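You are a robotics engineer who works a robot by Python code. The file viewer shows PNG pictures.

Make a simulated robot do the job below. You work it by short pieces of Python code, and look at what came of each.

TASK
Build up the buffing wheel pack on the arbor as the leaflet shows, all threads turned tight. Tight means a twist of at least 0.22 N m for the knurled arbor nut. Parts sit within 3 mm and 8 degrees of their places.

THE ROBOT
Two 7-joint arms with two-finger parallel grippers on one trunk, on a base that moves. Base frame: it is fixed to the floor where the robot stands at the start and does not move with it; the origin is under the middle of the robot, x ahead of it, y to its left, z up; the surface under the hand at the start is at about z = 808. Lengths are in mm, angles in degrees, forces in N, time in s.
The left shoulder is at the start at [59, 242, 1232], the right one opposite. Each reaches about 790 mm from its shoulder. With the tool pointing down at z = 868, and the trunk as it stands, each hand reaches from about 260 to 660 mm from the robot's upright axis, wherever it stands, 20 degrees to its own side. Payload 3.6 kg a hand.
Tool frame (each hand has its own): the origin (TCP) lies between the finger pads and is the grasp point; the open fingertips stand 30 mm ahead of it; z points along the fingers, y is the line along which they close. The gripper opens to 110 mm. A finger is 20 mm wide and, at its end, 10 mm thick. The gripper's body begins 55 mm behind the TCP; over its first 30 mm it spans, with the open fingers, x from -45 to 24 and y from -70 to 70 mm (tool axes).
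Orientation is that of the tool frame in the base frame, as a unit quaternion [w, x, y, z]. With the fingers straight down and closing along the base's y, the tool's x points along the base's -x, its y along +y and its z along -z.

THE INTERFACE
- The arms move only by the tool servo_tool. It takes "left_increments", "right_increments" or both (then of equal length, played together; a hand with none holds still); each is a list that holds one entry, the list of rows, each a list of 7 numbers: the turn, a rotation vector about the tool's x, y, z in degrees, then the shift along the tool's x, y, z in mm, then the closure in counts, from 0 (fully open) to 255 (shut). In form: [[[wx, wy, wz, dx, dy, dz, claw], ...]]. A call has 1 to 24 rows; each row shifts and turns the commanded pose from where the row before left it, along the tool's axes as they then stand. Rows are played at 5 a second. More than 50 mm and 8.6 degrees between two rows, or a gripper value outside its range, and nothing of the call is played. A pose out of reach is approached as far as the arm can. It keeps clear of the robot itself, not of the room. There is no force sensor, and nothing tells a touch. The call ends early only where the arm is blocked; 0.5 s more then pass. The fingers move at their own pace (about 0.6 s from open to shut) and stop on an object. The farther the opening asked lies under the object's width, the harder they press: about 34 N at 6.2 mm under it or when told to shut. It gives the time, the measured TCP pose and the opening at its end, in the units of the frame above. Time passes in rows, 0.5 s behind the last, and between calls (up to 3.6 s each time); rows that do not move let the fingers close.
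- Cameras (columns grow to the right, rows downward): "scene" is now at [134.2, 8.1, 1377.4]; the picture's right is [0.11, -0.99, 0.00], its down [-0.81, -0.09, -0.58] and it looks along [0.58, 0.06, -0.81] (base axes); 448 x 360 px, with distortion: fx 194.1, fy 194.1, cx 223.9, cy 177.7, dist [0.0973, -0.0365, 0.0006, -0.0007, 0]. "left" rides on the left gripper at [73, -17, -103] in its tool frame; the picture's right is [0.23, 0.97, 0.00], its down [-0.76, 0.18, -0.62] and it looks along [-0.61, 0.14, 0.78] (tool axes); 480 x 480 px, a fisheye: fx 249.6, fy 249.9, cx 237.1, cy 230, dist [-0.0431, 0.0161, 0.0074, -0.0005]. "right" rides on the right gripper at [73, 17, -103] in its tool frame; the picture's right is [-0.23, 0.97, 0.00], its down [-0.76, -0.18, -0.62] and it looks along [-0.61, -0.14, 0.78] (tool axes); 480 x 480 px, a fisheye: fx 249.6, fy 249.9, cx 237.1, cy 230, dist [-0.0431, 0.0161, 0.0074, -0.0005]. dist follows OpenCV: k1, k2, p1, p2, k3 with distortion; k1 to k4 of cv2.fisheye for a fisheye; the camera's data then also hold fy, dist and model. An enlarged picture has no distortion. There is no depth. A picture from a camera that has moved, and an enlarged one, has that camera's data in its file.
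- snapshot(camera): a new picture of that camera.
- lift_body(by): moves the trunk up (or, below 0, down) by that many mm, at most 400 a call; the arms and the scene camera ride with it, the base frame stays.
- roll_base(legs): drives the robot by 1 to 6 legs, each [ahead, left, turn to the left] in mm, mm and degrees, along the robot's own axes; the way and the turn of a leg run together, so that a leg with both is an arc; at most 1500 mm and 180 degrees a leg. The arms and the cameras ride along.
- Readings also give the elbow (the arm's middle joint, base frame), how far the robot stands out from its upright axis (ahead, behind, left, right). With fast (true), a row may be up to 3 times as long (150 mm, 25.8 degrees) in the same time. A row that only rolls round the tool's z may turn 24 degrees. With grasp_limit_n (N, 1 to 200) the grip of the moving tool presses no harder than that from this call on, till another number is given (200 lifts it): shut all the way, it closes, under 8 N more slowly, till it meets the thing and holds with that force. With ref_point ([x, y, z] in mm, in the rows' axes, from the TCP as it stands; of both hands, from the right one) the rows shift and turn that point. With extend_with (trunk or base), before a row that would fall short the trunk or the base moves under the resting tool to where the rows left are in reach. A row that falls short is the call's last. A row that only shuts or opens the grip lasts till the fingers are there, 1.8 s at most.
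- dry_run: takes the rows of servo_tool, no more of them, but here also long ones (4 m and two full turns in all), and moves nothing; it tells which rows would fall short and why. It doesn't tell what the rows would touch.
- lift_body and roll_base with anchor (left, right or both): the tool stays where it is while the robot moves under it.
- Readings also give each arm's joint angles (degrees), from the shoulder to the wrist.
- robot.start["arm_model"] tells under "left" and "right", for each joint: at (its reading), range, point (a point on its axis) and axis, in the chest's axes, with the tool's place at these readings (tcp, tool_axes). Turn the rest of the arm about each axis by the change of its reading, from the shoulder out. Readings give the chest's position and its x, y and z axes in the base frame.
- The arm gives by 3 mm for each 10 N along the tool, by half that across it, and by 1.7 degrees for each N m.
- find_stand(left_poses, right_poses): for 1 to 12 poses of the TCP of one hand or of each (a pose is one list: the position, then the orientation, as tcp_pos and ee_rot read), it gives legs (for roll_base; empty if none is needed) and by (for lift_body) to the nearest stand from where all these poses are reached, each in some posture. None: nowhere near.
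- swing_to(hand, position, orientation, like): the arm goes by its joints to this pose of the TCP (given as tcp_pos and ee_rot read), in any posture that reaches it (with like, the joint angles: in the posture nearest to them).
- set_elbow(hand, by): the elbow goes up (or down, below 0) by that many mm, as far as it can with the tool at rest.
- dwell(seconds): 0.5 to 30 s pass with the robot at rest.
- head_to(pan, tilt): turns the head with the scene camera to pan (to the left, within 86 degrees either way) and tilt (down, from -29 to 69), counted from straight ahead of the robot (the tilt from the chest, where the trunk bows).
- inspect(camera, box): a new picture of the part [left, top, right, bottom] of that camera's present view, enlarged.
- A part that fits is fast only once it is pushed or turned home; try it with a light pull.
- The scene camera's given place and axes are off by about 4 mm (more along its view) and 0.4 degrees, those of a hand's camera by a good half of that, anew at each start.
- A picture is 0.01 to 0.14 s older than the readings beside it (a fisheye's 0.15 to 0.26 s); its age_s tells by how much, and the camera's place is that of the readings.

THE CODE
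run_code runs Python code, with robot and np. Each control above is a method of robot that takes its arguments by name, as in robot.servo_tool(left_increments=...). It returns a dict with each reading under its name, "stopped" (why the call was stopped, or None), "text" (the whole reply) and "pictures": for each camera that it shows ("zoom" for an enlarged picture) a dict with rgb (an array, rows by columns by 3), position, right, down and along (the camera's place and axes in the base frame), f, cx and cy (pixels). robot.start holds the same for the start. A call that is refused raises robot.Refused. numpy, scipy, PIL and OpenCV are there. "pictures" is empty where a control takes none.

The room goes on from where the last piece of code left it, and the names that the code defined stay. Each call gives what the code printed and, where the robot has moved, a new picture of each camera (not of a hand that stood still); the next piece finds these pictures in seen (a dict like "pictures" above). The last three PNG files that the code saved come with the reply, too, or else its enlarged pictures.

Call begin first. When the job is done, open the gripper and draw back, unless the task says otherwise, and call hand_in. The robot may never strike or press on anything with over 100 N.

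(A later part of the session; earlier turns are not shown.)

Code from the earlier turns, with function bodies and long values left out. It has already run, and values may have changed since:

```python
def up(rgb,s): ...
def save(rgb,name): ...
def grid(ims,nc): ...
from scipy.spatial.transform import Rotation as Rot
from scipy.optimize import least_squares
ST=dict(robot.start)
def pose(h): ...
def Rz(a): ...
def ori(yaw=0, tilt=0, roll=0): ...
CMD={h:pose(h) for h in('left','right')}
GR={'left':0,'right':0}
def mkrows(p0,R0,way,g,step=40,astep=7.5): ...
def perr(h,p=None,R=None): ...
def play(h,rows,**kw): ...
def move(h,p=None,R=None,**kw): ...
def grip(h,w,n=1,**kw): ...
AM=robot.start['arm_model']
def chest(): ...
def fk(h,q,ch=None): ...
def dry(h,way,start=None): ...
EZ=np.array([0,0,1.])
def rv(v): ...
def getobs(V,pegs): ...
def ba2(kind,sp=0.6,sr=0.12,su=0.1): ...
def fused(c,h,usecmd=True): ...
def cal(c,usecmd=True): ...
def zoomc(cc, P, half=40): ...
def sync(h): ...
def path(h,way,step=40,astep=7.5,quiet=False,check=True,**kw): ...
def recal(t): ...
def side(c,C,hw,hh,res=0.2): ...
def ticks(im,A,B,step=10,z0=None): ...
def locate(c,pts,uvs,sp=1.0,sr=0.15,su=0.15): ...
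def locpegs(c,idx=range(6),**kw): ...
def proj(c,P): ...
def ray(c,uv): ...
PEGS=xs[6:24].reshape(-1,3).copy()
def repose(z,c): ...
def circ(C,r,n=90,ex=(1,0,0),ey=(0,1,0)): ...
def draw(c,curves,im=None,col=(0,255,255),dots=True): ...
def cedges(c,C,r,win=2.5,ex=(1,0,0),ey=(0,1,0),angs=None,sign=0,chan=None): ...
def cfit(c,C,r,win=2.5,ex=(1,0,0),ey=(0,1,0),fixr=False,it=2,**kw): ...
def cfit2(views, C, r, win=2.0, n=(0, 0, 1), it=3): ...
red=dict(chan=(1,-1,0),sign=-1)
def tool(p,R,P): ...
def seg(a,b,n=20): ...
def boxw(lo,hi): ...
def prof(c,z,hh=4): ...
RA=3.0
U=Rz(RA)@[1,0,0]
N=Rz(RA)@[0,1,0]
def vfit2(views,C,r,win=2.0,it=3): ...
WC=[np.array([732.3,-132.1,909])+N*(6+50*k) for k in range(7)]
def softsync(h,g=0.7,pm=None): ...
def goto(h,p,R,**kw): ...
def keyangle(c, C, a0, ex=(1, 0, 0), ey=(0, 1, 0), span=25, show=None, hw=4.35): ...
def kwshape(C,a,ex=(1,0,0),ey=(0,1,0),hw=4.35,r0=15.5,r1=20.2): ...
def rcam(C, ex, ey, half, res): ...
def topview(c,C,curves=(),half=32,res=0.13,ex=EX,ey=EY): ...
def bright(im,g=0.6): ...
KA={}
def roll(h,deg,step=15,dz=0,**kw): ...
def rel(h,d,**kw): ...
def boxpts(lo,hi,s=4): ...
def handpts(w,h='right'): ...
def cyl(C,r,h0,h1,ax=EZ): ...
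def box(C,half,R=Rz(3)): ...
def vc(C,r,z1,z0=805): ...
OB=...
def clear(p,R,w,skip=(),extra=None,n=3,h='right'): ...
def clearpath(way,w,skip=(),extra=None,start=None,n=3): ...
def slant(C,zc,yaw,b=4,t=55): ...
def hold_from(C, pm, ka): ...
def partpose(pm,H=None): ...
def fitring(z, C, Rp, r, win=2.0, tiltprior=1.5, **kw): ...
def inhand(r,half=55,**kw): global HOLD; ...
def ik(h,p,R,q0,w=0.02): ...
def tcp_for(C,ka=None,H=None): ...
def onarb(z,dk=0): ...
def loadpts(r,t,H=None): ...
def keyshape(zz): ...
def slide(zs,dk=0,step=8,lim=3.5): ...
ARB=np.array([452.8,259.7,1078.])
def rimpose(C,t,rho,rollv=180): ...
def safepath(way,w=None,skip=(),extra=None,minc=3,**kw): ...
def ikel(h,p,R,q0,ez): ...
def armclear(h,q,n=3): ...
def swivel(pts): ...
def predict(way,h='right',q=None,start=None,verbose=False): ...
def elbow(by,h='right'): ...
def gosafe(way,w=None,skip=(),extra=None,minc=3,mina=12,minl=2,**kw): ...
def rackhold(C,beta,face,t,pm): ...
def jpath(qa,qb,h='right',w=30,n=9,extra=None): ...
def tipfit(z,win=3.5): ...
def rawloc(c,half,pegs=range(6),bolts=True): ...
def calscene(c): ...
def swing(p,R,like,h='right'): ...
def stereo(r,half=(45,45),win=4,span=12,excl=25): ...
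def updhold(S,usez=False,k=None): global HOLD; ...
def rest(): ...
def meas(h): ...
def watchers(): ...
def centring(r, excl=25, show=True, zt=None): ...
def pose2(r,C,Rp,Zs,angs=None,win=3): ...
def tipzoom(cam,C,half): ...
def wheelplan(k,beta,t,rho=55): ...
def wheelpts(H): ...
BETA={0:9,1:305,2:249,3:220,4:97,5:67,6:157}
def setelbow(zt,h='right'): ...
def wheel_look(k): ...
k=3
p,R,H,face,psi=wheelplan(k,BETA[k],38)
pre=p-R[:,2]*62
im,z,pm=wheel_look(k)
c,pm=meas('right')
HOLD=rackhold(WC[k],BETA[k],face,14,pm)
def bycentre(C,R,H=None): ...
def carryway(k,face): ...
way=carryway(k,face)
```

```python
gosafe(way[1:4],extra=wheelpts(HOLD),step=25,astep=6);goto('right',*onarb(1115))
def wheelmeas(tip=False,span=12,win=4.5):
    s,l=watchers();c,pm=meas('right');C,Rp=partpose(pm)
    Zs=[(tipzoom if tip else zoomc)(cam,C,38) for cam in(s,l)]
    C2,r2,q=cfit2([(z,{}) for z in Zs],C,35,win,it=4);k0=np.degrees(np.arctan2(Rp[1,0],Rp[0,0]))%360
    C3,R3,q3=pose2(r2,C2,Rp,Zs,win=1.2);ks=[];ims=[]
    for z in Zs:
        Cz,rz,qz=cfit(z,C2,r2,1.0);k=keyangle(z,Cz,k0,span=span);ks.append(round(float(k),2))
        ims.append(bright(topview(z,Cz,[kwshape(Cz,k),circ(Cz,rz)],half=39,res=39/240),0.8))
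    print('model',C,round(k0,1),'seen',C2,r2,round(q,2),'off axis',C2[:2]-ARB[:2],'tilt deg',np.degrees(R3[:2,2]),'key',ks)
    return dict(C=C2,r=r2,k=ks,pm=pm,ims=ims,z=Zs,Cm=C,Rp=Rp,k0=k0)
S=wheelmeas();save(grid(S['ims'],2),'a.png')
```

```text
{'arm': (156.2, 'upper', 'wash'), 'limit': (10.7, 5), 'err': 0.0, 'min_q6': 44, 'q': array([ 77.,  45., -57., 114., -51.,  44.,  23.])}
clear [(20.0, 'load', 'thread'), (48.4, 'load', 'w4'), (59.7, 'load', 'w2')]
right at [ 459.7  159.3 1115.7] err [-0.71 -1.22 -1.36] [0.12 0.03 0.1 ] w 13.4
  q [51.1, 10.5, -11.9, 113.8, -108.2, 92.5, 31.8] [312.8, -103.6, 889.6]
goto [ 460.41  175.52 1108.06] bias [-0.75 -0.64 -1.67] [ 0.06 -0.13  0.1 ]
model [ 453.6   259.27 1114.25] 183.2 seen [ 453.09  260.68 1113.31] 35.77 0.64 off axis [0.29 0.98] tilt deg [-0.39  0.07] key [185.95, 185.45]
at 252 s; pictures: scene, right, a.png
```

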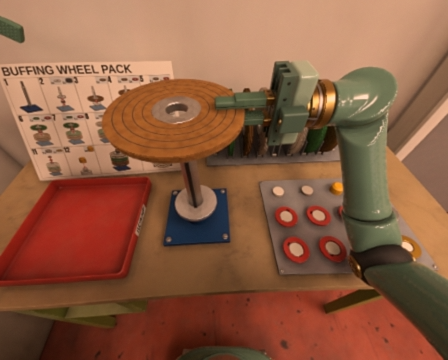

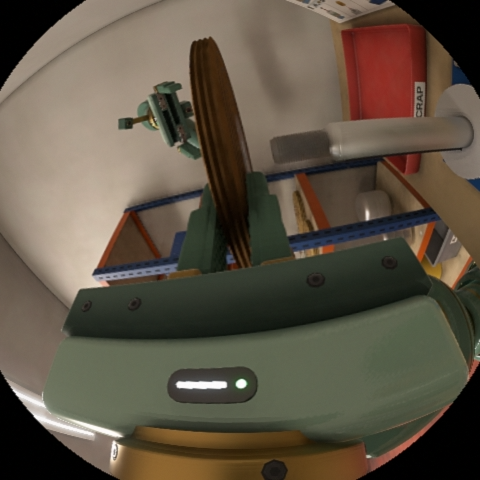

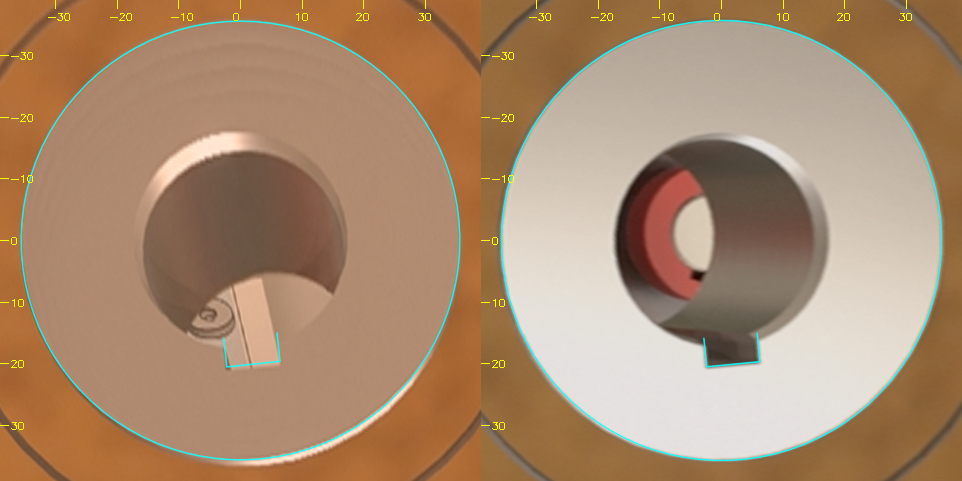

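```python
updhold(S)
print(armclear('right',ST['right_joint angles']))
setelbow(1090)
def predmin(way,q,start,h='right',W=np.ones(7)):
    q=np.array(q,float);p,R=start;rows,_,_=mkrows(p,R,way,0,10,3);rg=np.array(AM[h]['range']);ch=chest();zs=[]
    for r in rows:
        p=p+R@np.array(r[3:6]);R=R@rv(r[:3]);q0=np.clip(q,rg[:,0]+.3,rg[:,1]-.3)
        def f(x):
            a,B,pts,_=fk(h,x,ch);return np.r_[a-p,3*np.degrees(Rot.from_matrix(B@R.T).as_rotvec()),0.05*W*(x-q0)]
        q=least_squares(f,q0,bounds=(rg[:,0],rg[:,1]),xtol=1e-5,ftol=1e-6).x;zs.append(fk(h,q)[2][3,2])
    return q.round(0),round(min(zs)),round(zs[-1])
print(predmin(way[1:4],[109.1,35.2,-56.2,102.3,-163.3,127.9,6.8],way[0]))
def guarded(way,step=25,astep=6,chunk=4,zmin=1040,zset=1120,zmax=1260,**kw):
    # play a path in short pieces and keep the elbow up
    rows,_,_=mkrows(*CMD['right'],way,GR['right'],step,astep)
    for i in range(0,len(rows),chunk):
        ch=rows[i:i+chunk];t=robot.dry_run(right_increments=[ch])['text']
        if 'every row is in reach' not in t: raise RuntimeError(t)
        r=play('right',ch,**kw)
        if 'short' in r['text']: print(r['text']);raise RuntimeError('short')
        if ST['right_elbow'][2]<zmin: elbow(zset-ST['right_elbow'][2])
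    print('at',pose('right')[0],'err',*perr('right'),'w',ST['right_width'],'q',ST['right_joint angles'],ST['right_elbow'])
def gosafe(way,w=None,skip=(),extra=None,minc=3,**kw):
    w=ST['right_width'] if w is None else w
    cl=clearpath(way,w,skip,extra);print('clear',cl)
    if cl[0][0]<minc: raise RuntimeError('too close')
    guarded(way,**kw)
```

```text
[(23.6, 'upper', 'r4'), (26.0, 'upper', 'r5'), (28.9, 'upper', 'plate')]
elbow None [94.5, 47.6, -80.3, 113.3, -22.3, 35.0, 2.1] [329.5, -261.1, 1082.4] [(160.9, 'wr', 'thread')]
(array([  50.,    2.,   -6.,  114., -119.,  104.,   28.]), 881, 881)
at 254 s; pictures: scene
```

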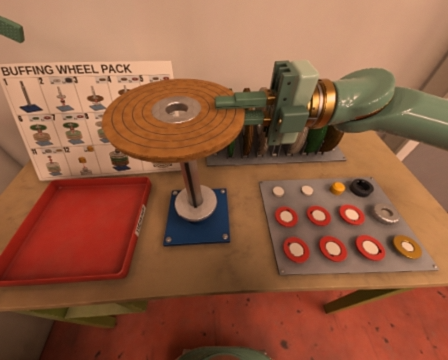

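```python
goto('right',*onarb(1100))
move('right',*onarb(1078),step=8)
S=wheelmeas(tip=True,span=8,win=3.5);save(grid(S['ims'],2),'a.png')
print(predmin([onarb(891)],ST['right_joint angles'],CMD['right']))
```

```text
goto [ 457.18  173.84 1093.07] bias [0.03 0.68 0.38] [-0.09 -0.22 -0.01]
right at [ 458.   171.9 1070.5] err [ 0.82 -1.94 -0.57] [-0.11 -0.3   0.01] w 13.4
model [ 453.19  258.2  1077.33] 183.1 seen [ 453.63  258.74 1076.64] 35.73 0.87 off axis [ 0.83 -0.96] tilt deg [-0.41  0.06] key [182.64, 182.64]
(array([ 63.,  42., -79., 100., -27.,  42., -29.]), 954, 954)
at 257 s; pictures: scene, right, a.png
```

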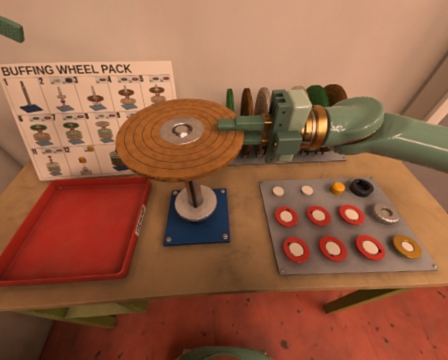

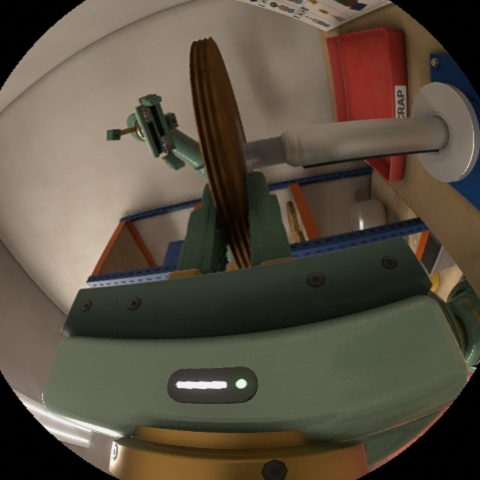

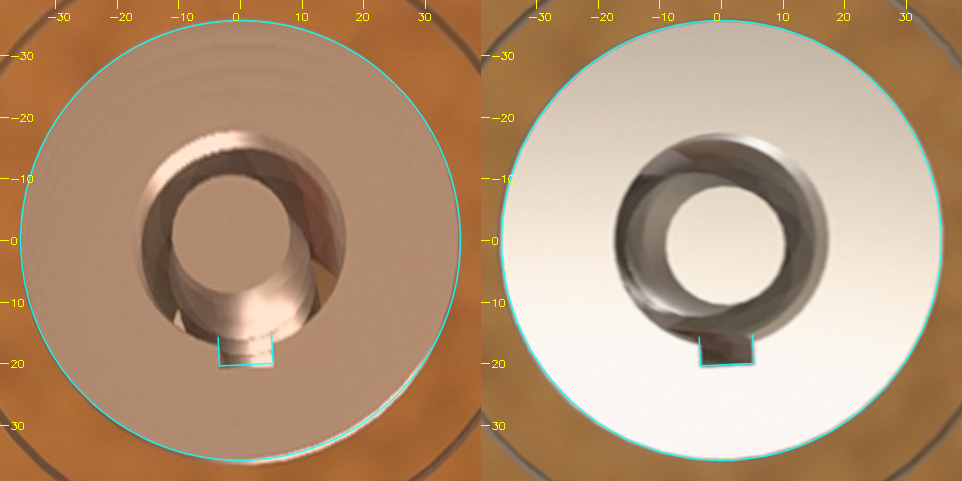

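```python
updhold(S);softsync('right',pm=S['pm'])
def slide(zs,dk=0,step=8,lim=3.5):
    for zz in zs:
        if ST['right_elbow'][2]<990: elbow(60)
        p,R=onarb(zz,dk);move('right',p,R,step=step,quiet=True);e=perr('right')
        print(round(zz,1),*e,ST['right_width'],ST['right_elbow'][2])
        if e[0][2]>lim: print('BLOCKED?');return False
    return True
ok=slide([1060,1045,1038,1034,1030,1026,1020],step=4,lim=3)
print(clearpath([onarb(893)],22,n=4))
```

```text
1060 [-0.69 -0.03 -0.57] [ 0.04  0.19 -0.  ] 13.4 1047.3
1045 [-0.29 -0.13 -0.07] [ 0.04  0.19 -0.  ] 13.4 1035.3
1038 [-0.09  0.07 -0.07] [ 0.2  0.2 -0. ] 13.4 1033.0
1034 [-0.09  0.77  1.13] [ 0.04  0.19 -0.  ] 13.4 1034.4
1030 [-2.59  0.87 -0.67] [0.04 0.27 0.08] 13.4 1032.7
1026 [-1.29 -0.73  0.13] [ 0.12  0.28 -0.25] 13.4 1024.6
1020 [-0.59 -0.13  0.73] [ 0.04  0.27 -0.09] 13.4 1024.6
[(6.5, 'finger', 'a_fl'), (7.4, 'body', 'r0'), (12.0, 'wrist', 'r0'), (12.0, 'wrist', 'r1')]
at 263 s; pictures: scene, right
```

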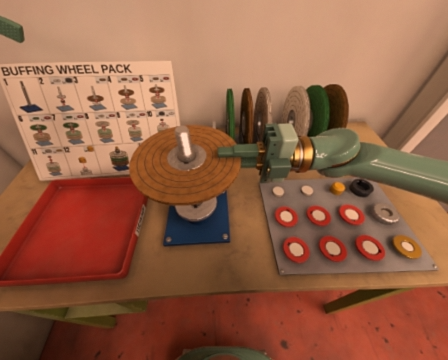

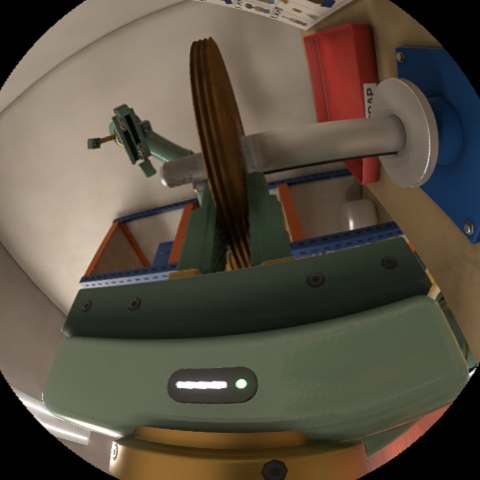

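```python
def slowopen(w,rate=4,h='right'):
    w0=ST[h+'_width'];n=max(1,int(np.ceil(abs(w-w0)/rate)));rows=[[0,0,0,0,0,0,float(255*(1-x/110.))] for x in np.linspace(w0,w,n+1)[1:]]
    GR[h]=rows[-1][6];play(h,rows);print('width',ST[h+'_width'])
if slide([995,970,945,920,906],lim=4):
    print(clear(*CMD['right'],62,n=4))
    slowopen(62)
    c,pm=meas('right');z=zoomc(c,[452,259,875],70);s,l=watchers();zs=zoomc(s,[452,259,875],75)
    save(grid([z['rgb'],zs['rgb']],2),'a.png')
```

```text
995 [ 0.31 -0.53  0.13] [ 0.04  0.36 -0.17] 13.4 1011.3
970 [-0.59  0.77  2.03] [ 0.04  0.27 -0.09] 13.4 1003.3
945 [-0.09 -0.43  1.53] [ 0.04  0.27 -0.25] 13.4 984.4
elbow None [88.2, 44.7, -103.8, 106.6, 6.7, 37.6, -47.9] [330.4, -251.3, 1045.0] [(69.1, 'wr', 'r0')]
920 [-0.79  0.77  0.13] [ 0.2   0.44 -0.09] 13.4 1027.7
906 [-0.49  0.27  0.13] [ 0.04  0.44 -0.09] 13.4 1020.0
[(6.5, 'finger', 'a_fl'), (14.8, 'body', 'r0'), (25.0, 'wrist', 'r0'), (25.0, 'wrist', 'r1')]
width 62.3
at 272 s; pictures: scene, right, a.png
```

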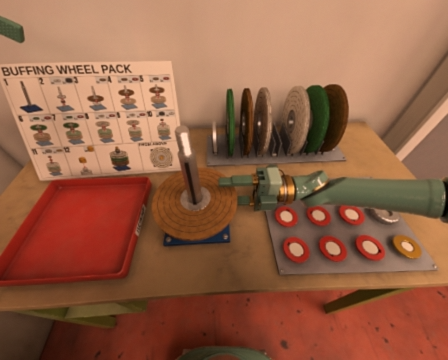

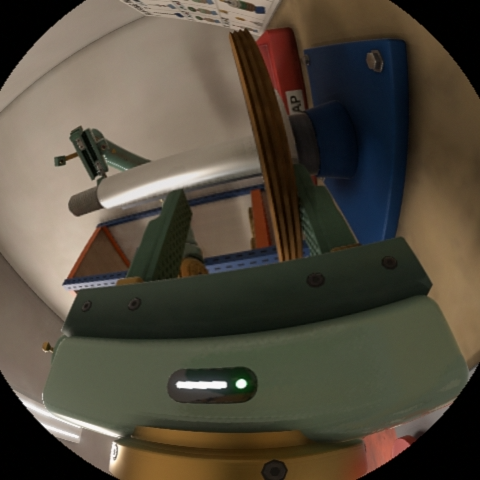

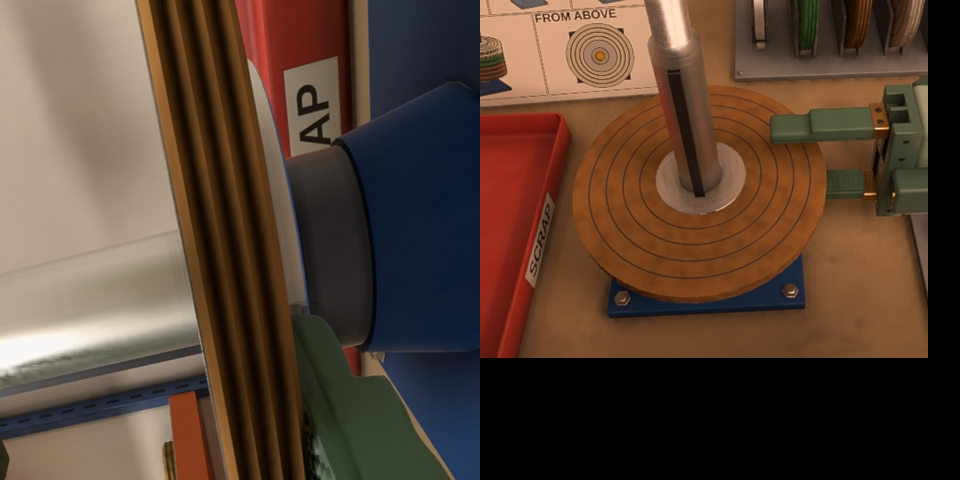

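```python
slowopen(67)
p,R=CMD['right'];gosafe([(p-R[:,2]*56,R)],step=10,zmin=980,zset=1050,chunk=6)
gosafe([(p-R[:,2]*70+[0,0,70],R)],zmin=980,zset=1080)
def stacktop(z0,r=35.75,win=4):
    s,l=watchers();C=np.array([ARB[0],ARB[1],z0]);Zs=[zoomc(cam,C,38) for cam in(s,l)]
    C2,r2,q=cfit2([(z,{}) for z in Zs],C,r,win,it=4);print('stack top',C2,r2,round(q,2))
    return C2,[draw(z,[circ(C2,r2,50)]) for z in Zs]
C,ims=stacktop(884);save(grid(ims,2),'a.png')
OB['stack']=vc(ARB,100,884.5,870);TOP=884.0
for j,yp in((2,75),(4,65),(5,140)):
    p,R=slant(PEGS[j],812.5,yp,4);print(j,clear(p,R,70,n=4),ikel('right',p,R,[90,70,-90,120,-110,50,-20],1100))
```

```text
width 67.5
clear [(12.9, 'body', 'r0'), (17.7, 'finger', 'a_fl'), (21.1, 'body', 'peg')]
at [458.9 116.5 900. ] err [-1.21 -0.89  0.89] [-0.28  0.1  -0.09] w 67.5 q [85.4, 50.3, -106.2, 102.1, 0.2, 49.1, -52.8] [308.1, -270.8, 1035.1]
clear [(24.5, 'body', 'r0'), (31.4, 'body', 'peg'), (36.6, 'wrist', 'cap')]
at [458.9 103.4 970. ] err [-1.86 -0.01  0.88] [-0.28  0.1  -0.09] w 67.5 q [95.6, 55.7, -107.1, 109.2, 0.5, 47.4, -43.7] [295.1, -294.5, 1077.5]
stack top [452.3  259.56 882.81] 35.61 0.57
2 [(4.2, 'body', 'nut'), (4.2, 'finger', 'plate'), (5.7, 'finger', 'r5'), (7.0, 'finger', 'r2')] (array([ 110.4 ,   82.46, -129.65,  102.  ,  -39.76,   52.18, -115.28]), np.float64(3.775815961992219e-13))
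4 [(4.2, 'finger', 'plate'), (7.0, 'finger', 'r4'), (7.5, 'finger', 'table'), (10.3, 'body', 'r5')] (array([  83.17,   94.76, -110.34,  132.62,  -57.18,   20.5 ,  -82.12]), np.float64(2.8917245827677387e-13))
5 [(4.2, 'finger', 'plate'), (5.4, 'body', 'nut'), (7.0, 'finger', 'r5'), (7.5, 'finger', 'table')] (array([ 105.04,   63.56, -124.46,   88.69,  -75.46,  109.02, -165.51]), np.float64(1.3459266402478498e-13))
at 276 s; pictures: scene, right, a.png
```

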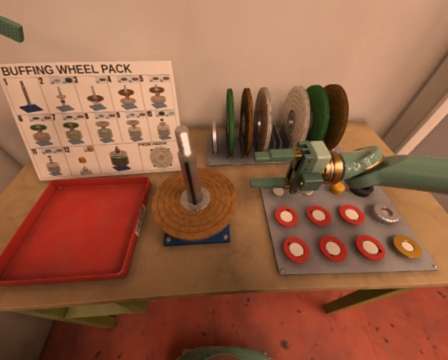

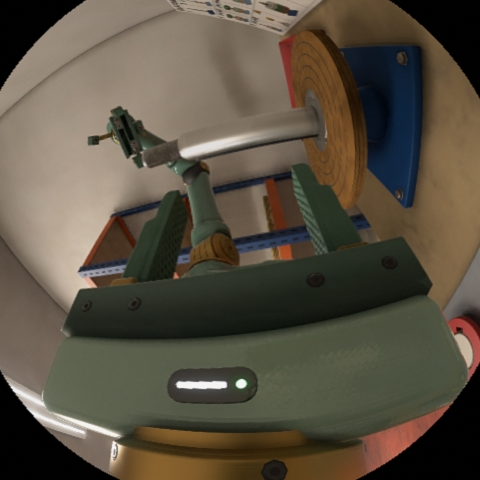

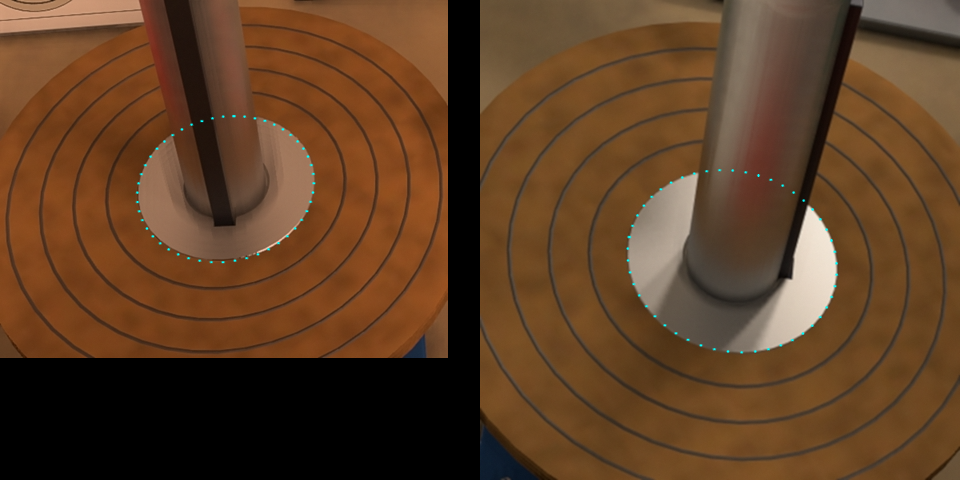

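```python
TS=52
def slantpick(name,C,ka,yaw,r=28,zc=812.5,b=4,via=(),chan=True,wopen=70):
    global HOLD
    C=np.array(C,float);p,R=slant(C,zc,yaw,b,TS)
    if abs(ST['right_width']-wopen)>2: grip('right',wopen)
    gosafe(list(via)+[(p+[0,0,70],R),(p+[0,0,24],R)],zmin=1030,zset=1100)
    c,pm=meas('right');softsync('right',pm=pm);z=zoomc(c,C,52)
    C2,r2,q=cfit(z,C,r,3,**(red if chan else {}));a=keyangle(z,C2,ka,span=12);print('ring',C2,round(r2,2),round(q,2),'key',a)
    if np.linalg.norm(C2-C)>2.5 or q<0.55: raise RuntimeError('ring not where expected')
    p,R=slant(C2,zc,yaw,b,TS);cl=clear(p,R,wopen);print(cl)
    if cl[0][0]<2: raise RuntimeError('close')
    move('right',p+[0,0,8],R,step=10,quiet=True);c,pm=meas('right');softsync('right',pm=pm)
    move('right',p,R,step=5);grip('right',0)
    if abs(ST['right_width']-2*r)>3: raise RuntimeError('grip width')
    c,pm=meas('right');HOLD=hold_from(C2,pm,a);HOLD[0][1]=0
    move('right',p+[0,0,14],R,step=5,quiet=True);move('right',p+[0,0,60],R,step=20,quiet=True)
    OB[name]=vc(C,20,821.6)
    H,im,z=inhand(r,**(dict(angs=np.arange(0,360,4),**red) if chan else {}));HOLD=H;print('hold',H[0])
    return grid([im,z['rgb']],2)
SP=lambda j:PEGS[j]+[0.15,0,0.7]
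im=slantpick('r2',SP(2),KA[2],75,via=[([450,20,990],ori(88,65,215))]);save(im,'a.png')
```

```text
right width 70.6
clear [(16.0, 'finger', 'r2'), (21.9, 'finger', 'r5'), (23.5, 'finger', 'cap')]
at [ 441.7 -144.6  864.1] err [-1.42  0.1   1.25] [-0.25  0.03  0.18] w 70.6 q [102.6, 85.7, -114.1, 106.1, -52.9, 55.4, -102.6] [150.7, -360.6, 1099.1]
ring [ 446.6  -132.23  822.17] 27.85 0.92 key 163.25
[(4.2, 'finger', 'plate'), (6.7, 'finger', 'r2'), (6.9, 'finger', 'r5')]
right at [ 443.1 -144.2  839.2] err [-0.01  1.06  0.35] [-0.15 -0.02 -0.3 ] w 70.6
right width 54.5
inhand shift [ 0.14 -0.45 -1.13] tilt [-2.64 -0.68] q 0.78 key -1.75
hold [-5.82  0.25 21.85]
at 291 s; pictures: scene, right, a.png
```

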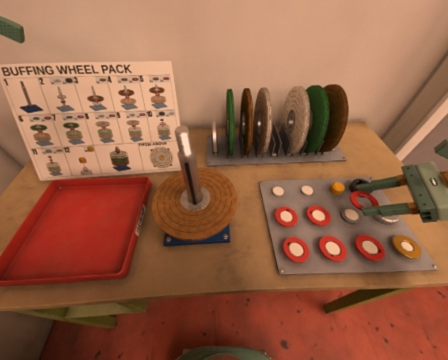

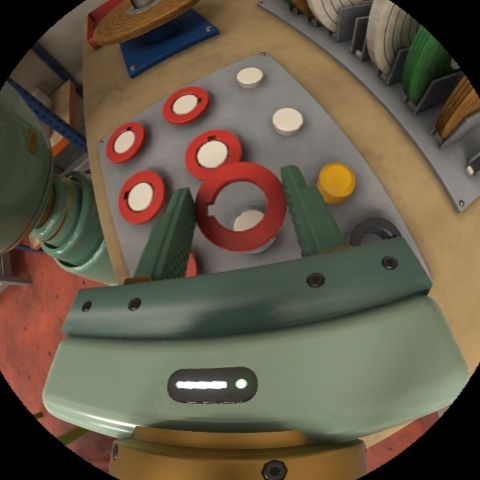

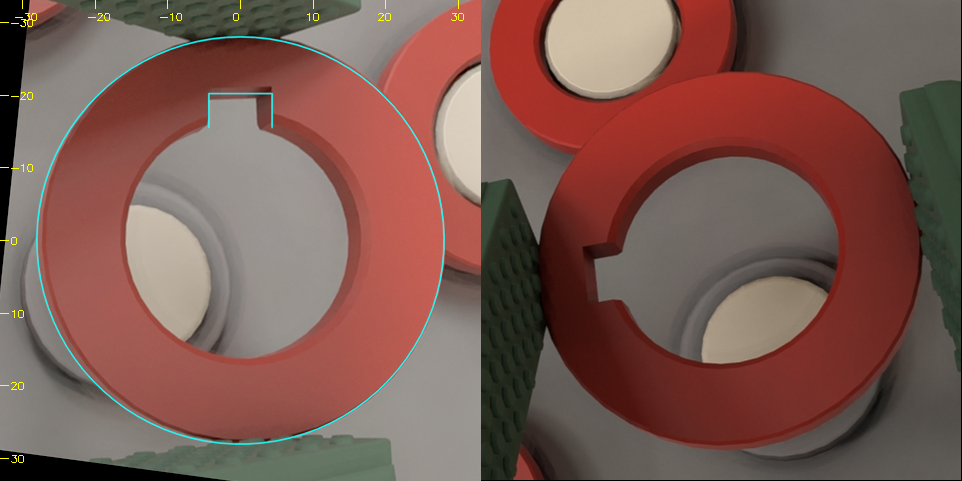

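```python
def silfit(z,C,Rp,r,th,win=2.0,tiltprior=2.0,ch=0.35,**kw):
    C=np.array(C,float);t=np.r_[C,0,0];angs=np.arange(0,360,3.)
    for it in range(4):
        Rc=Rp@rv([t[3],t[4],0]);d=Rc.T@(z['position']-t[:3]);dirs=np.stack([np.cos(np.radians(angs)),np.sin(np.radians(angs))],1)
        nearm=dirs@d[:2]>r;E=[]
        for m,off in((~nearm,ch),(nearm,th-ch)):
            if m.sum(): E.append((off,ray(z,proj(z,cedges(z,t[:3]-off*Rc[:,2],r,win,Rc[:,0],Rc[:,1],angs=angs[m],**kw)[0]))))
        def f(t):
            n=(Rp@rv([t[3],t[4],0]))[:,2];o=[]
            for off,D in E:
                c0=t[:3]-off*n;o.append(np.linalg.norm(z['position']+D*(((c0-z['position'])@n)/(D@n))[:,None]-c0,axis=1)-r)
            return np.r_[np.concatenate(o),t[3:]/tiltprior*0.15,(t[:3]-C)/2*0.15]
        s=least_squares(f,t,loss='soft_l1',f_scale=0.2);s=least_squares(f,s.x,loss='cauchy',f_scale=0.1);t=s.x;win=max(0.7,win*0.6)
    return t[:3],Rp@rv([t[3],t[4],0]),t[3:],np.mean(np.abs(s.fun)<0.2)
def inhand(r,th=6,half=55,key=True,**kw):
    kw.pop('angs',None)
    c,pm=meas('right');C,Rp=partpose(pm);z=zoomc(c,C,half)
    C2,R2,tl,q=silfit(z,C,Rp,r,th,**kw);a=keyangle(z,C2,0,R2[:,0],R2[:,1],span=10) if key else 0;R2=R2@Rz(a)
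    print('inhand shift',C2-C,'tilt',tl,'normal deg',np.degrees(R2[:2,2]),'q',round(q,2),'key',a)
    H=[pm[1].T@(C2-pm[0]),pm[1].T@R2]
    im=bright(topview(z,C2,[kwshape(C2,0,R2[:,0],R2[:,1]),circ(C2,r,90,R2[:,0],R2[:,1])],half=r+5,res=(r+5)/240,ex=-R2[:,1],ey=-R2[:,0]))
    return H,im,z
H,im,z=inhand(28,**red);HOLD=H;print(H[0]);save(im,'a.png')
```

```text
inhand shift [-0.17  0.55  0.47] tilt [2.15 1.55] normal deg [-0.83 -0.2 ] q 0.86 key 1.5
[-5.15 -0.06 21.94]
at 291 s; pictures: a.png
```

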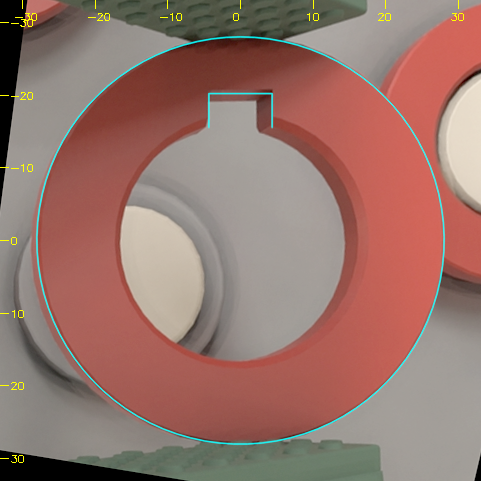

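```python
def ringover(r,th,via=()):
    p,R=onarb(1094+th);ex=loadpts(r,th);p0,R0=CMD['right']
    gosafe(list(via)+[(np.array([p0[0],min(p0[1]+60,60),1020]),R0),(p+[0,-110,20],R),(p+[0,0,8],R),(p,R)],extra=ex,step=35,zmin=1060,zset=1130)
    goto('right',*onarb(1088+th));move('right',*onarb(1078),step=8,quiet=True)
    c,pm=meas('right');z=zoomc(c,ARB,50);Cp,Rp=partpose(pm);T,_,q=cfit(z,ARB,9.47,3,fixr=True,it=3)
    print('tip',T,round(q,2),'part',Cp,'off',(Cp-T)[:2])
    if q<0.6 or np.linalg.norm(T-ARB)>3: raise RuntimeError('tip')
    softsync('right',g=0.85,pm=(pm[0]+(ARB-T)*0.7,pm[1]))
    return topview(z,ARB,[circ(T,9.47)],half=32,res=32/240)
def checkslip(r,th,half=55,**kw):
    c,pm=meas('right');C,Rp=partpose(pm);z=zoomc(c,C,half)
    return draw(z,[circ(C,r,70,Rp[:,0],Rp[:,1])])
im=ringover(28,6)
ok=slide([1050,1036,1030,1026,1022,1017,1010],step=4,lim=3)
save(grid([im,checkslip(28,6)],2),'a.png')
```

```text
clear [(16.5, 'load', 'thread'), (19.9, 'finger', 'thread'), (57.4, 'finger', 'cap')]
at [ 453.5  245.7 1117.9] err [-0.92 -0.13  0.2 ] [ 0.18 -0.06 -0.08] w 54.5 q [122.8, 28.1, -91.6, 103.2, -62.7, 53.7, -42.2] [370.1, -171.6, 1208.2]
goto [ 454.42  245.83 1111.7 ] bias [-0.14  1.26  1.35] [ 0.11  0.04 -0.11]
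tip [ 452.99  260.11 1078.  ] 1.0 part [ 453.92  259.17 1077.14] off [ 0.93 -0.94]
1050 [-1.42 -0.23 -0.4 ] [-0.19  0.13 -0.15] 54.5 1191.3
1036 [ 0.08 -0.13 -0.4 ] [-0.44  0.01 -0.11] 54.5 1184.4
1030 [-2.02  0.57  0.5 ] [-0.33  0.06  0.  ] 54.5 1183.9
1026 [-1.02  0.27 -0.9 ] [-0.27  0.2  -0.11] 54.5 1179.6
1022 [-1.72  0.47 -1.2 ] [-0.48  0.05 -0.18] 54.5 1177.8
1017 [-0.92  0.87  0.7 ] [-0.44  0.01 -0.11] 54.5 1176.5
1010 [-0.22 -0.03 -0.4 ] [-0.26 -0.01 -0.04] 54.5 1169.2
at 307 s; pictures: scene, right, a.png
```

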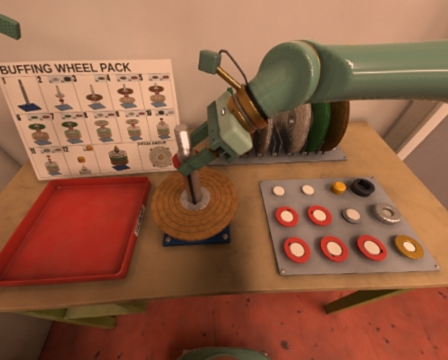

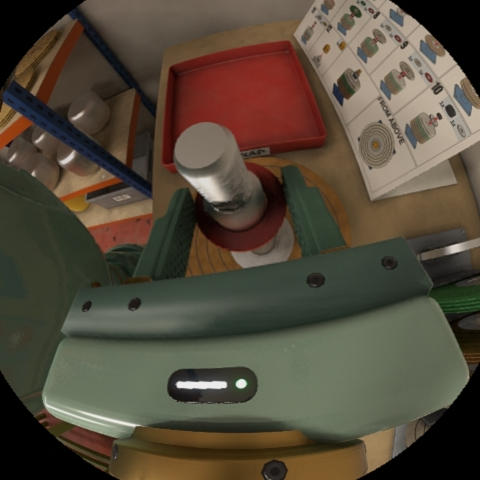

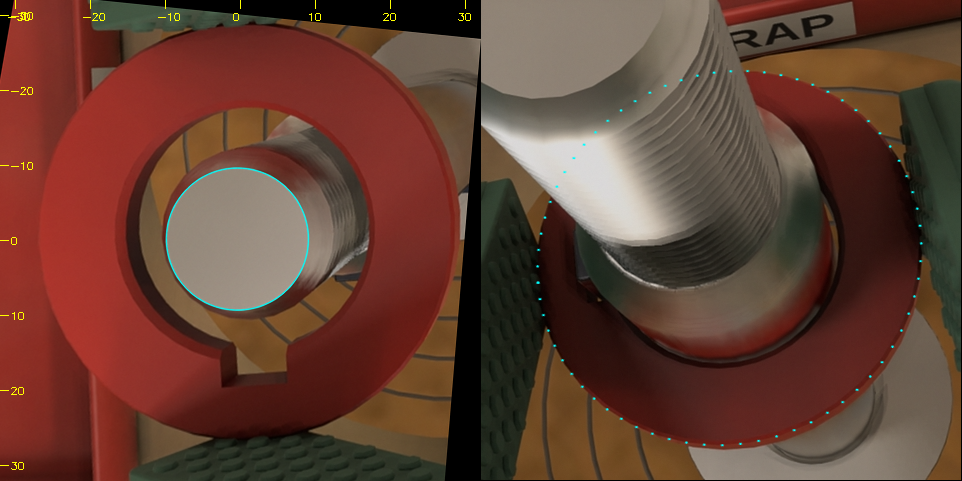

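```python
def ringdown(top):
    corner=(np.array([-10,0,30.])-HOLD[0])@HOLD[1][:,2]
    zt=top+2.0-corner;zs=list(np.arange(985,zt+10,-30))+[zt+6,zt]
    print('release at',zt,clear(*onarb(zt),70))
    if not slide(zs,step=10): raise RuntimeError('blocked')
    grip('right',70);softsync('right')
    p,R=CMD['right'];d=R[:,2]*[1,1,0];d/=np.linalg.norm(d)
    gosafe([(p-d*8+[0,0,15],R),(p-d*75+[0,0,75],R)],minc=0.5,zmin=1000,zset=1100)
    c,pm=meas('right');C=np.array([ARB[0],ARB[1],top+6]);z=zoomc(c,C,45);s,l=watchers();zs=zoomc(s,C,37)
    return grid([draw(z,[circ(C,28,60)]),draw(zs,[circ(C,28,50)])],2)
save(ringdown(TOP),'a.png')
```

```text
release at 894.8115480594008 [(0.8, 'finger', 'stack'), (14.3, 'finger', 'a_fl'), (15.2, 'finger', 'key')]
985.0 [-2.02  0.87 -0.8 ] [-0.22  0.1  -0.08] 54.5 1155.4
955.0 [-1.22  0.47 -0.9 ] [-0.26  0.13  0.03] 54.5 1142.1
925.0 [-1.42  0.87 -0.7 ] [-0.22  0.1  -0.08] 54.5 1122.0
900.8 [-1.12  0.67 -0.11] [-0.15  0.1  -0.07] 54.5 1109.1
894.8 [-1.12 -0.33  1.39] [-0.08  0.03 -0.11] 54.5 1108.8
right width 69.9
clear [(8.3, 'finger', 'stack'), (15.9, 'finger', 'key'), (17.9, 'finger', 'shaft')]
at [461.7 171.1 987.3] err [ 0.09 -0.66 -0.3 ] [-0.1   0.04  0.09] w 69.9 q [109.7, 41.2, -99.5, 111.6, -66.5, 46.6, -54.2] [349.2, -234.1, 1138.2]
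at 316 s; pictures: scene, right, a.png
```

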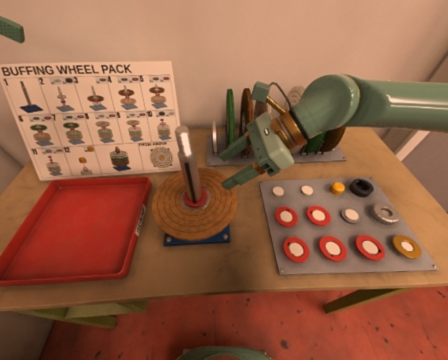

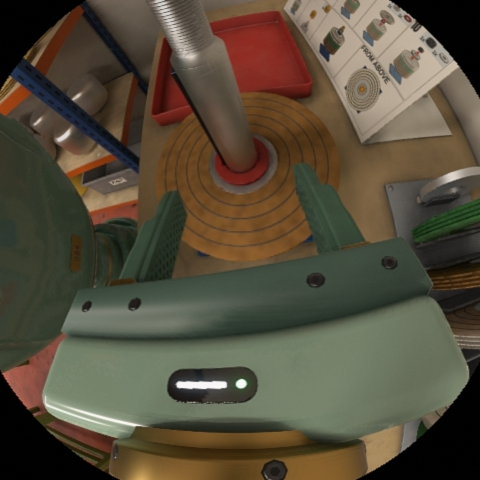

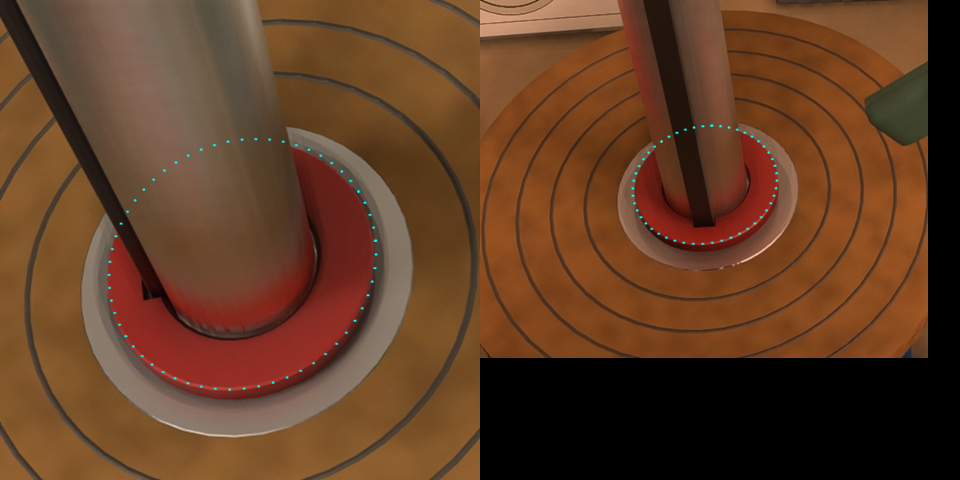

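```python
OB['sp']=vc(ARB,28,TOP+6)
def wheelgrab(k,t,rollv,via=(),ez=1160):
    p,R=rimpose(WC[k],t,55,rollv);pre=p-R[:,2]*62
    if abs(ST['right_width']-32)>2: grip('right',32)
    gosafe(list(via)+[(pre-R[:,2]*15,R),(pre,R)],zmin=1100,zset=ez);setelbow(ez)
    goto('right',pre,R);im,z,pm=wheel_look(k);softsync('right',pm=pm)
    return p,R,im
def wheelin(p,R):
    gosafe([(p,R)],step=15,chunk=8);grip('right',0)
    if abs(ST['right_width']-13.5)>1.5: raise RuntimeError('grip width')
    c,pm=meas('right');softsync('right',pm=pm,g=0.5);return pm
def rerack(k,t0,t1,rollv):
    up_=np.array([0,0,4.]);way=[rimpose(WC[k]+up_,t,55,rollv) for t in np.linspace(t0,t1,8)]
    print(predmin(way,ST['right_joint angles'],CMD['right']))
    gosafe(way[:1],step=2,skip=('w%d'%k,));gosafe(way[1:],astep=3,skip=('w%d'%k,),chunk=5,zmin=1090,zset=1150)
    c,pm=meas('right');softsync('right',pm=pm)
    p,R=rimpose(WC[k],t1,55,rollv);move('right',p,R,step=2);slowopen(32,6);BETA[k]+=t1-t0
    softsync('right');gosafe([(p-R[:,2]*66,R)],step=15,chunk=8,zmin=1000)
p,R,im=wheelgrab(0,22,180,via=[([500,60,1050],ori(70,45,180)),([600,-90,1090],ori(20,28,180))]);save(up(im,1.4),'a.png')
```

```text
right width 32.6
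clear [(19.4, 'finger', 'w0'), (23.8, 'finger', 'w1'), (52.0, 'finger', 'shaft')]
at [ 676.9 -130.  1045.8] err [-0.09 -1.01  0.5 ] [ 0.09 -0.03  0.17] w 32.6 q [133.7, 38.4, -123.4, 70.0, -93.6, 78.1, 0.5] [329.7, -226.0, 1225.1]
elbow None [115.7, 42.4, -91.2, 69.7, -121.9, 96.4, -4.6] [343.8, -241.2, 1165.6] [(132.1, 'wr', 'w0')]
goto [ 676.99 -128.99 1045.3 ] bias [1.01 0.08 0.05] [0.09 0.01 0.2 ]
at 326 s; pictures: scene, right, a.png
```

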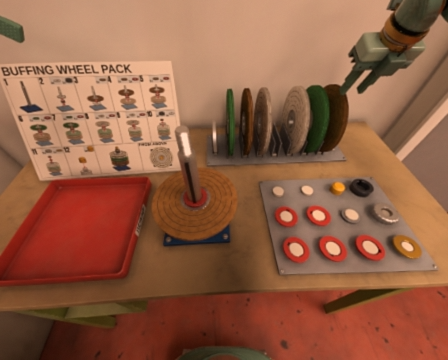

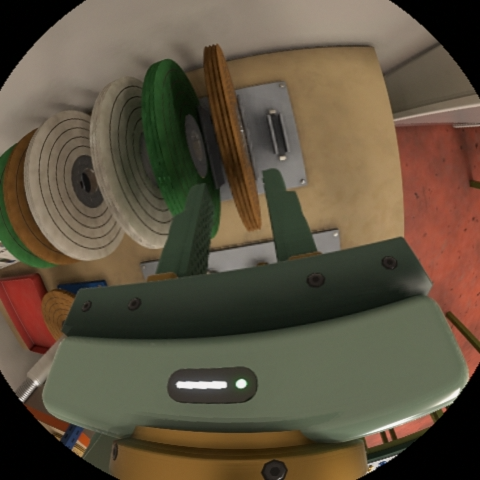

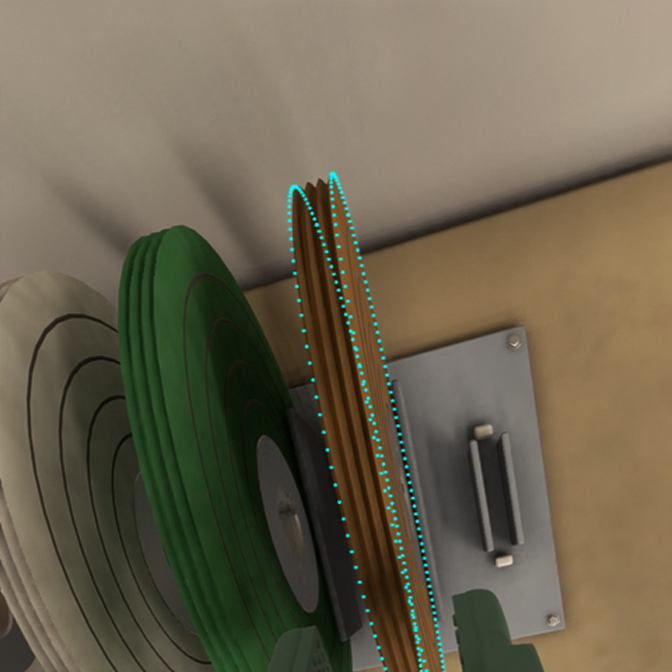

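```python
pm=wheelin(p,R);rerack(0,22,56,180);print(BETA)
im,z,pm=wheel_look(0);save(up(im,1.4),'a.png')
```

```text
clear [(9.1, 'finger', 'w0'), (10.7, 'finger', 'w1'), (40.0, 'body', 'w0')]
at [ 700.4 -128.7  987. ] err [ 0.21 -0.93 -0.81] [ 0.15  0.08 -0.17] w 32.6 q [108.6, 39.4, -90.4, 64.3, -121.8, 88.8, -3.0] [356.3, -224.3, 1138.5]
right width 13.9
(array([  91.,   61.,  -83.,  104., -156.,   57.,   42.]), 1078, 1078)
clear [(20.0, 'finger', 'w1'), (43.7, 'body', 'w1'), (52.5, 'body', 'w2')]
at [ 701.2 -128.8  990. ] err [ 1.01 -1.03 -1.81] [-0.08  0.21 -0.21] w 14.0 q [109.2, 39.3, -90.7, 64.4, -122.0, 89.6, -3.2] [356.9, -227.7, 1140.7]
clear [(20.0, 'finger', 'w1'), (42.3, 'body', 'w1'), (51.2, 'body', 'w2')]
elbow None [117.7, 58.5, -118.0, 103.6, -153.5, 46.3, 61.2] [281.1, -304.8, 1146.7] [(73.2, 'wr', 'w0')]
at [ 661.5 -130.   958.4] err [-0.11 -0.2  -2.13] [-0.23  0.3  -0.13] w 14.0 q [117.7, 58.5, -118.0, 103.6, -153.5, 46.3, 61.2] [281.1, -304.8, 1146.7]
right at [ 660.2 -130.   957.3] err [-1.41 -0.2   0.77] [-0.17 -0.47  0.02] w 14.0
width 32.1
clear [(9.0, 'finger', 'w0'), (10.9, 'finger', 'w1'), (51.9, 'body', 'w0')]
at [ 606.9 -132.9  993.1] err [-0.07 -0.24 -0.34] [ 0.23  0.16 -0.02] w 32.1 q [123.5, 67.5, -117.8, 117.1, -153.7, 54.2, 56.7] [237.9, -331.3, 1156.6]
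{0: 43, 1: 305, 2: 249, 3: 220, 4: 97, 5: 67, 6: 157}
at 342 s; pictures: scene, right, a.png
```

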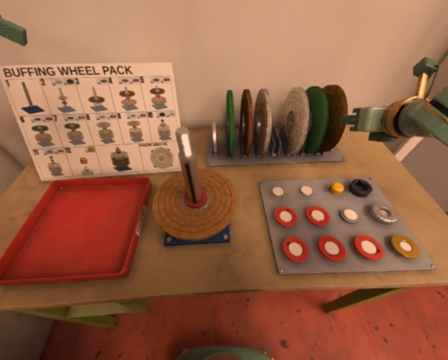

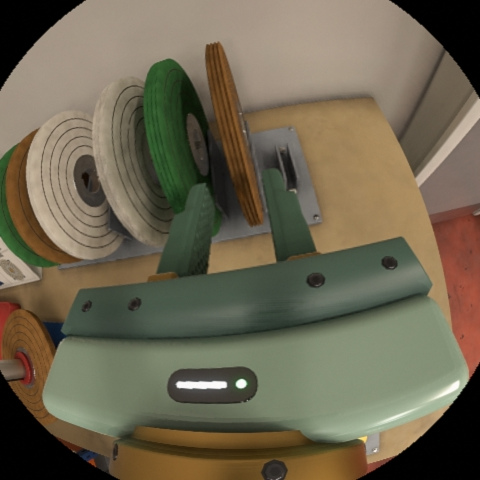

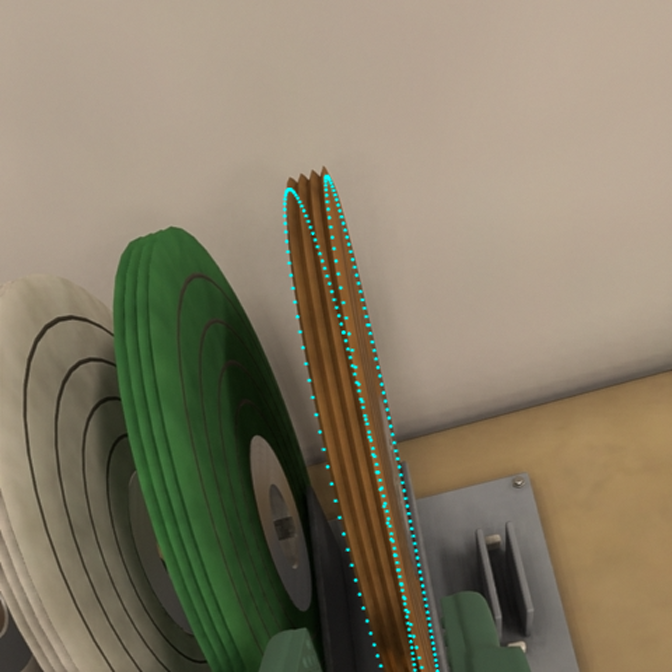

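```python
def wheelpick(k,t,via=(),ez=1170):
    global HOLD
    p,R,H,face,psi=wheelplan(k,BETA[k],t);print('psi',psi,'face',face)
    p,R,im=wheelgrab(k,t,0 if face==-1 else 180,via,ez)
    return p,R,face,im
def wheelout(k,p,R,face):
    global HOLD
    pm=wheelin(p,R);HOLD=rackhold(WC[k],BETA[k],face,14,pm);del OB['w%d'%k]
    gosafe([(p+[0,0,20],R)],step=6);gosafe([(p+[0,0,75],R)],step=14)
p,R=rimpose(WC[0],46,55,180);pre=p-R[:,2]*85
gosafe([(pre,R)]);print(clearpath([(pre,R@Rz(-90)),(pre,R@Rz(-179))],32));roll('right',-180);print(ST['right_joint angles'])
p,R,face,im=wheelpick(0,45);save(up(im,1.4),'a.png')
```

```text
clear [(28.3, 'finger', 'w0'), (31.7, 'finger', 'w1'), (72.1, 'finger', 'w2')]
at [ 610.1 -133.9 1025.6] err [ 0.23 -1.39 -1.49] [ 0.35 -0.19  0.01] w 32.1 q [130.8, 63.3, -118.2, 110.8, -132.1, 60.3, 39.8] [244.3, -320.5, 1184.3]
[(40.7, 'finger', 'w0'), (42.8, 'finger', 'w1'), (76.4, 'finger', 'w2')]
[138.9, 60.8, -127.8, 111.0, -129.5, 56.6, -136.7]
psi 95.1 face -1
clear [(19.3, 'finger', 'w0'), (24.0, 'finger', 'w1'), (69.1, 'finger', 'w2')]
at [ 627.6 -132.3 1012.3] err [-0.58 -0.75 -0.64] [ 0.16 -0.02 -0.08] w 32.1 q [135.3, 57.9, -127.0, 106.0, -127.4, 53.7, -137.2] [262.3, -300.5, 1202.9]
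elbow None [126.7, 61.0, -114.3, 106.5, -131.2, 60.8, -142.6] [263.3, -313.6, 1170.7] [(134.3, 'wr', 'w0')]
goto [ 628.18 -131.55 1012.94] bias [ 0.55 -0.31  0.45] [ 0.03 -0.08 -0.25]
at 349 s; pictures: scene, right, a.png
```

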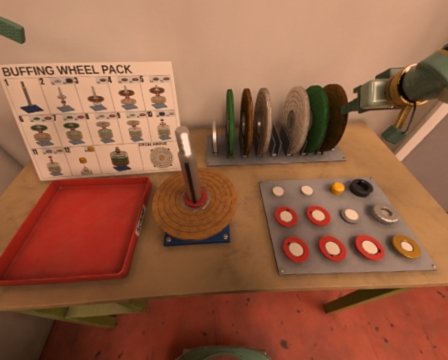

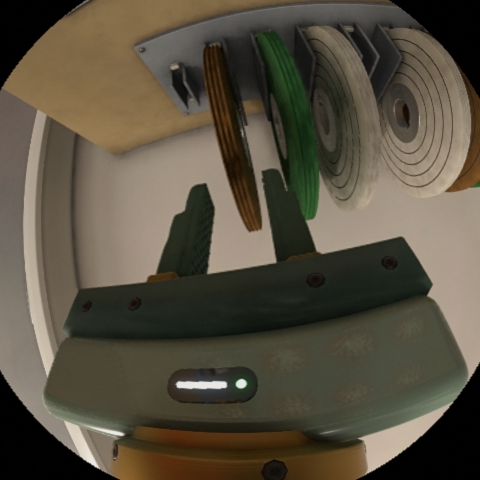

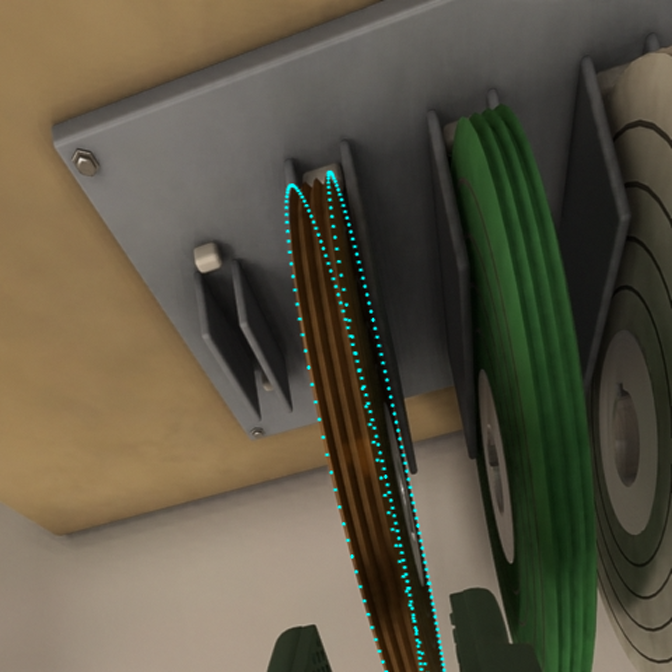

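```python
def carry(k,face):
    y=WC[k][1];pe,Re=onarb(1115);ex=wheelpts(HOLD)
    gosafe([bycentre([645,y-3,1140],ori(RA,45,180 if face==1 else 0))],extra=ex,zmin=1100,zset=1180)
    if face==-1:
        p,R=CMD['right'];cl=clearpath([(p,R@Rz(90)),(p,R@Rz(180))],14,extra=ex);print(cl)
        if cl[0][0]<15: raise RuntimeError('close')
        roll('right',180,step=10);print(ST['right_joint angles'],ST['right_elbow'])
    way=[bycentre([610,0.5*y+55,1160],ori(55,52,207)),bycentre([520,190,1150],ori(85,75,252)),(pe+[0,-15,12],Re)]
    gosafe(way,extra=ex,zmin=1080,zset=1140,chunk=3);goto('right',pe,Re)
wheelout(0,p,R,face);carry(0,face)
S=wheelmeas();save(grid(S['ims'],2),'a.png')
```

```text
clear [(8.9, 'finger', 'w0'), (10.9, 'finger', 'w1'), (40.0, 'body', 'w0')]
at [ 673.2 -129.1  968.5] err [ 1.24  0.15 -0.6 ] [0.08 0.19 0.39] w 32.1 q [118.4, 54.4, -113.5, 95.4, -130.4, 52.5, -141.2] [299.9, -289.8, 1156.7]
right width 13.9
clear [(19.9, 'finger', 'w1'), (46.9, 'body', 'w1'), (55.2, 'body', 'w2')]
at [ 672.6 -129.   989.5] err [0.64 0.25 0.4 ] [ 0.19  0.19 -0.19] w 13.9 q [120.9, 54.5, -113.1, 95.6, -128.6, 55.1, -143.4] [296.5, -290.4, 1161.9]
clear [(20.6, 'finger', 'w1'), (61.9, 'body', 'w1'), (68.4, 'body', 'w2')]
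at [ 670.4 -129.3 1044.1] err [-1.56 -0.05 -0.  ] [ 0.09  0.08 -0.23] w 13.9 q [126.7, 54.2, -111.6, 94.4, -123.1, 60.8, -150.6] [287.3, -292.3, 1183.8]
clear [(27.9, 'load', 's0'), (30.0, 'load', 'w1'), (37.9, 'finger', 'w1')]
at [ 582.9 -124.9 1198.8] err [-2.55  0.32 -0.8 ] [-0.01  0.08 -0.28] w 13.9 q [148.1, 58.5, -107.3, 102.3, -116.7, 85.5, -163.1] [235.0, -301.4, 1239.9]
[(51.6, 'load', 'w1'), (70.1, 'load', 'w2'), (122.2, 'load', 'wall')]
[130.8, 59.6, -85.8, 102.2, -128.1, 96.5, 11.5] [255.6, -306.8, 1204.0]
clear [(20.5, 'load', 'thread'), (50.6, 'load', 'w1'), (59.2, 'load', 'w2')]
elbow None [110.6, 52.3, -90.7, 110.9, -20.7, 39.4, -1.0] [311.4, -280.5, 1141.0] [(199.5, 'wr', 'w2')]
at [ 457.9  160.8 1119.2] err [-1.66 -0.09 -1.19] [ 0.01  0.25 -0.14] w 13.9 q [101.4, 50.5, -86.4, 114.4, -14.0, 35.8, -3.4] [318.5, -276.4, 1108.5]
goto [ 459.56  175.89 1108.39] bias [-0.16 -0.32 -0.43] [-0.02  0.11 -0.18]
model [ 452.87  261.76 1115.38] 182.9 seen [ 452.12  261.18 1114.97] 36.94 0.42 off axis [-0.68  1.48] tilt deg [-0.12 -0.91] key [172.37, 194.62]
at 372 s; pictures: scene, right, a.png
```

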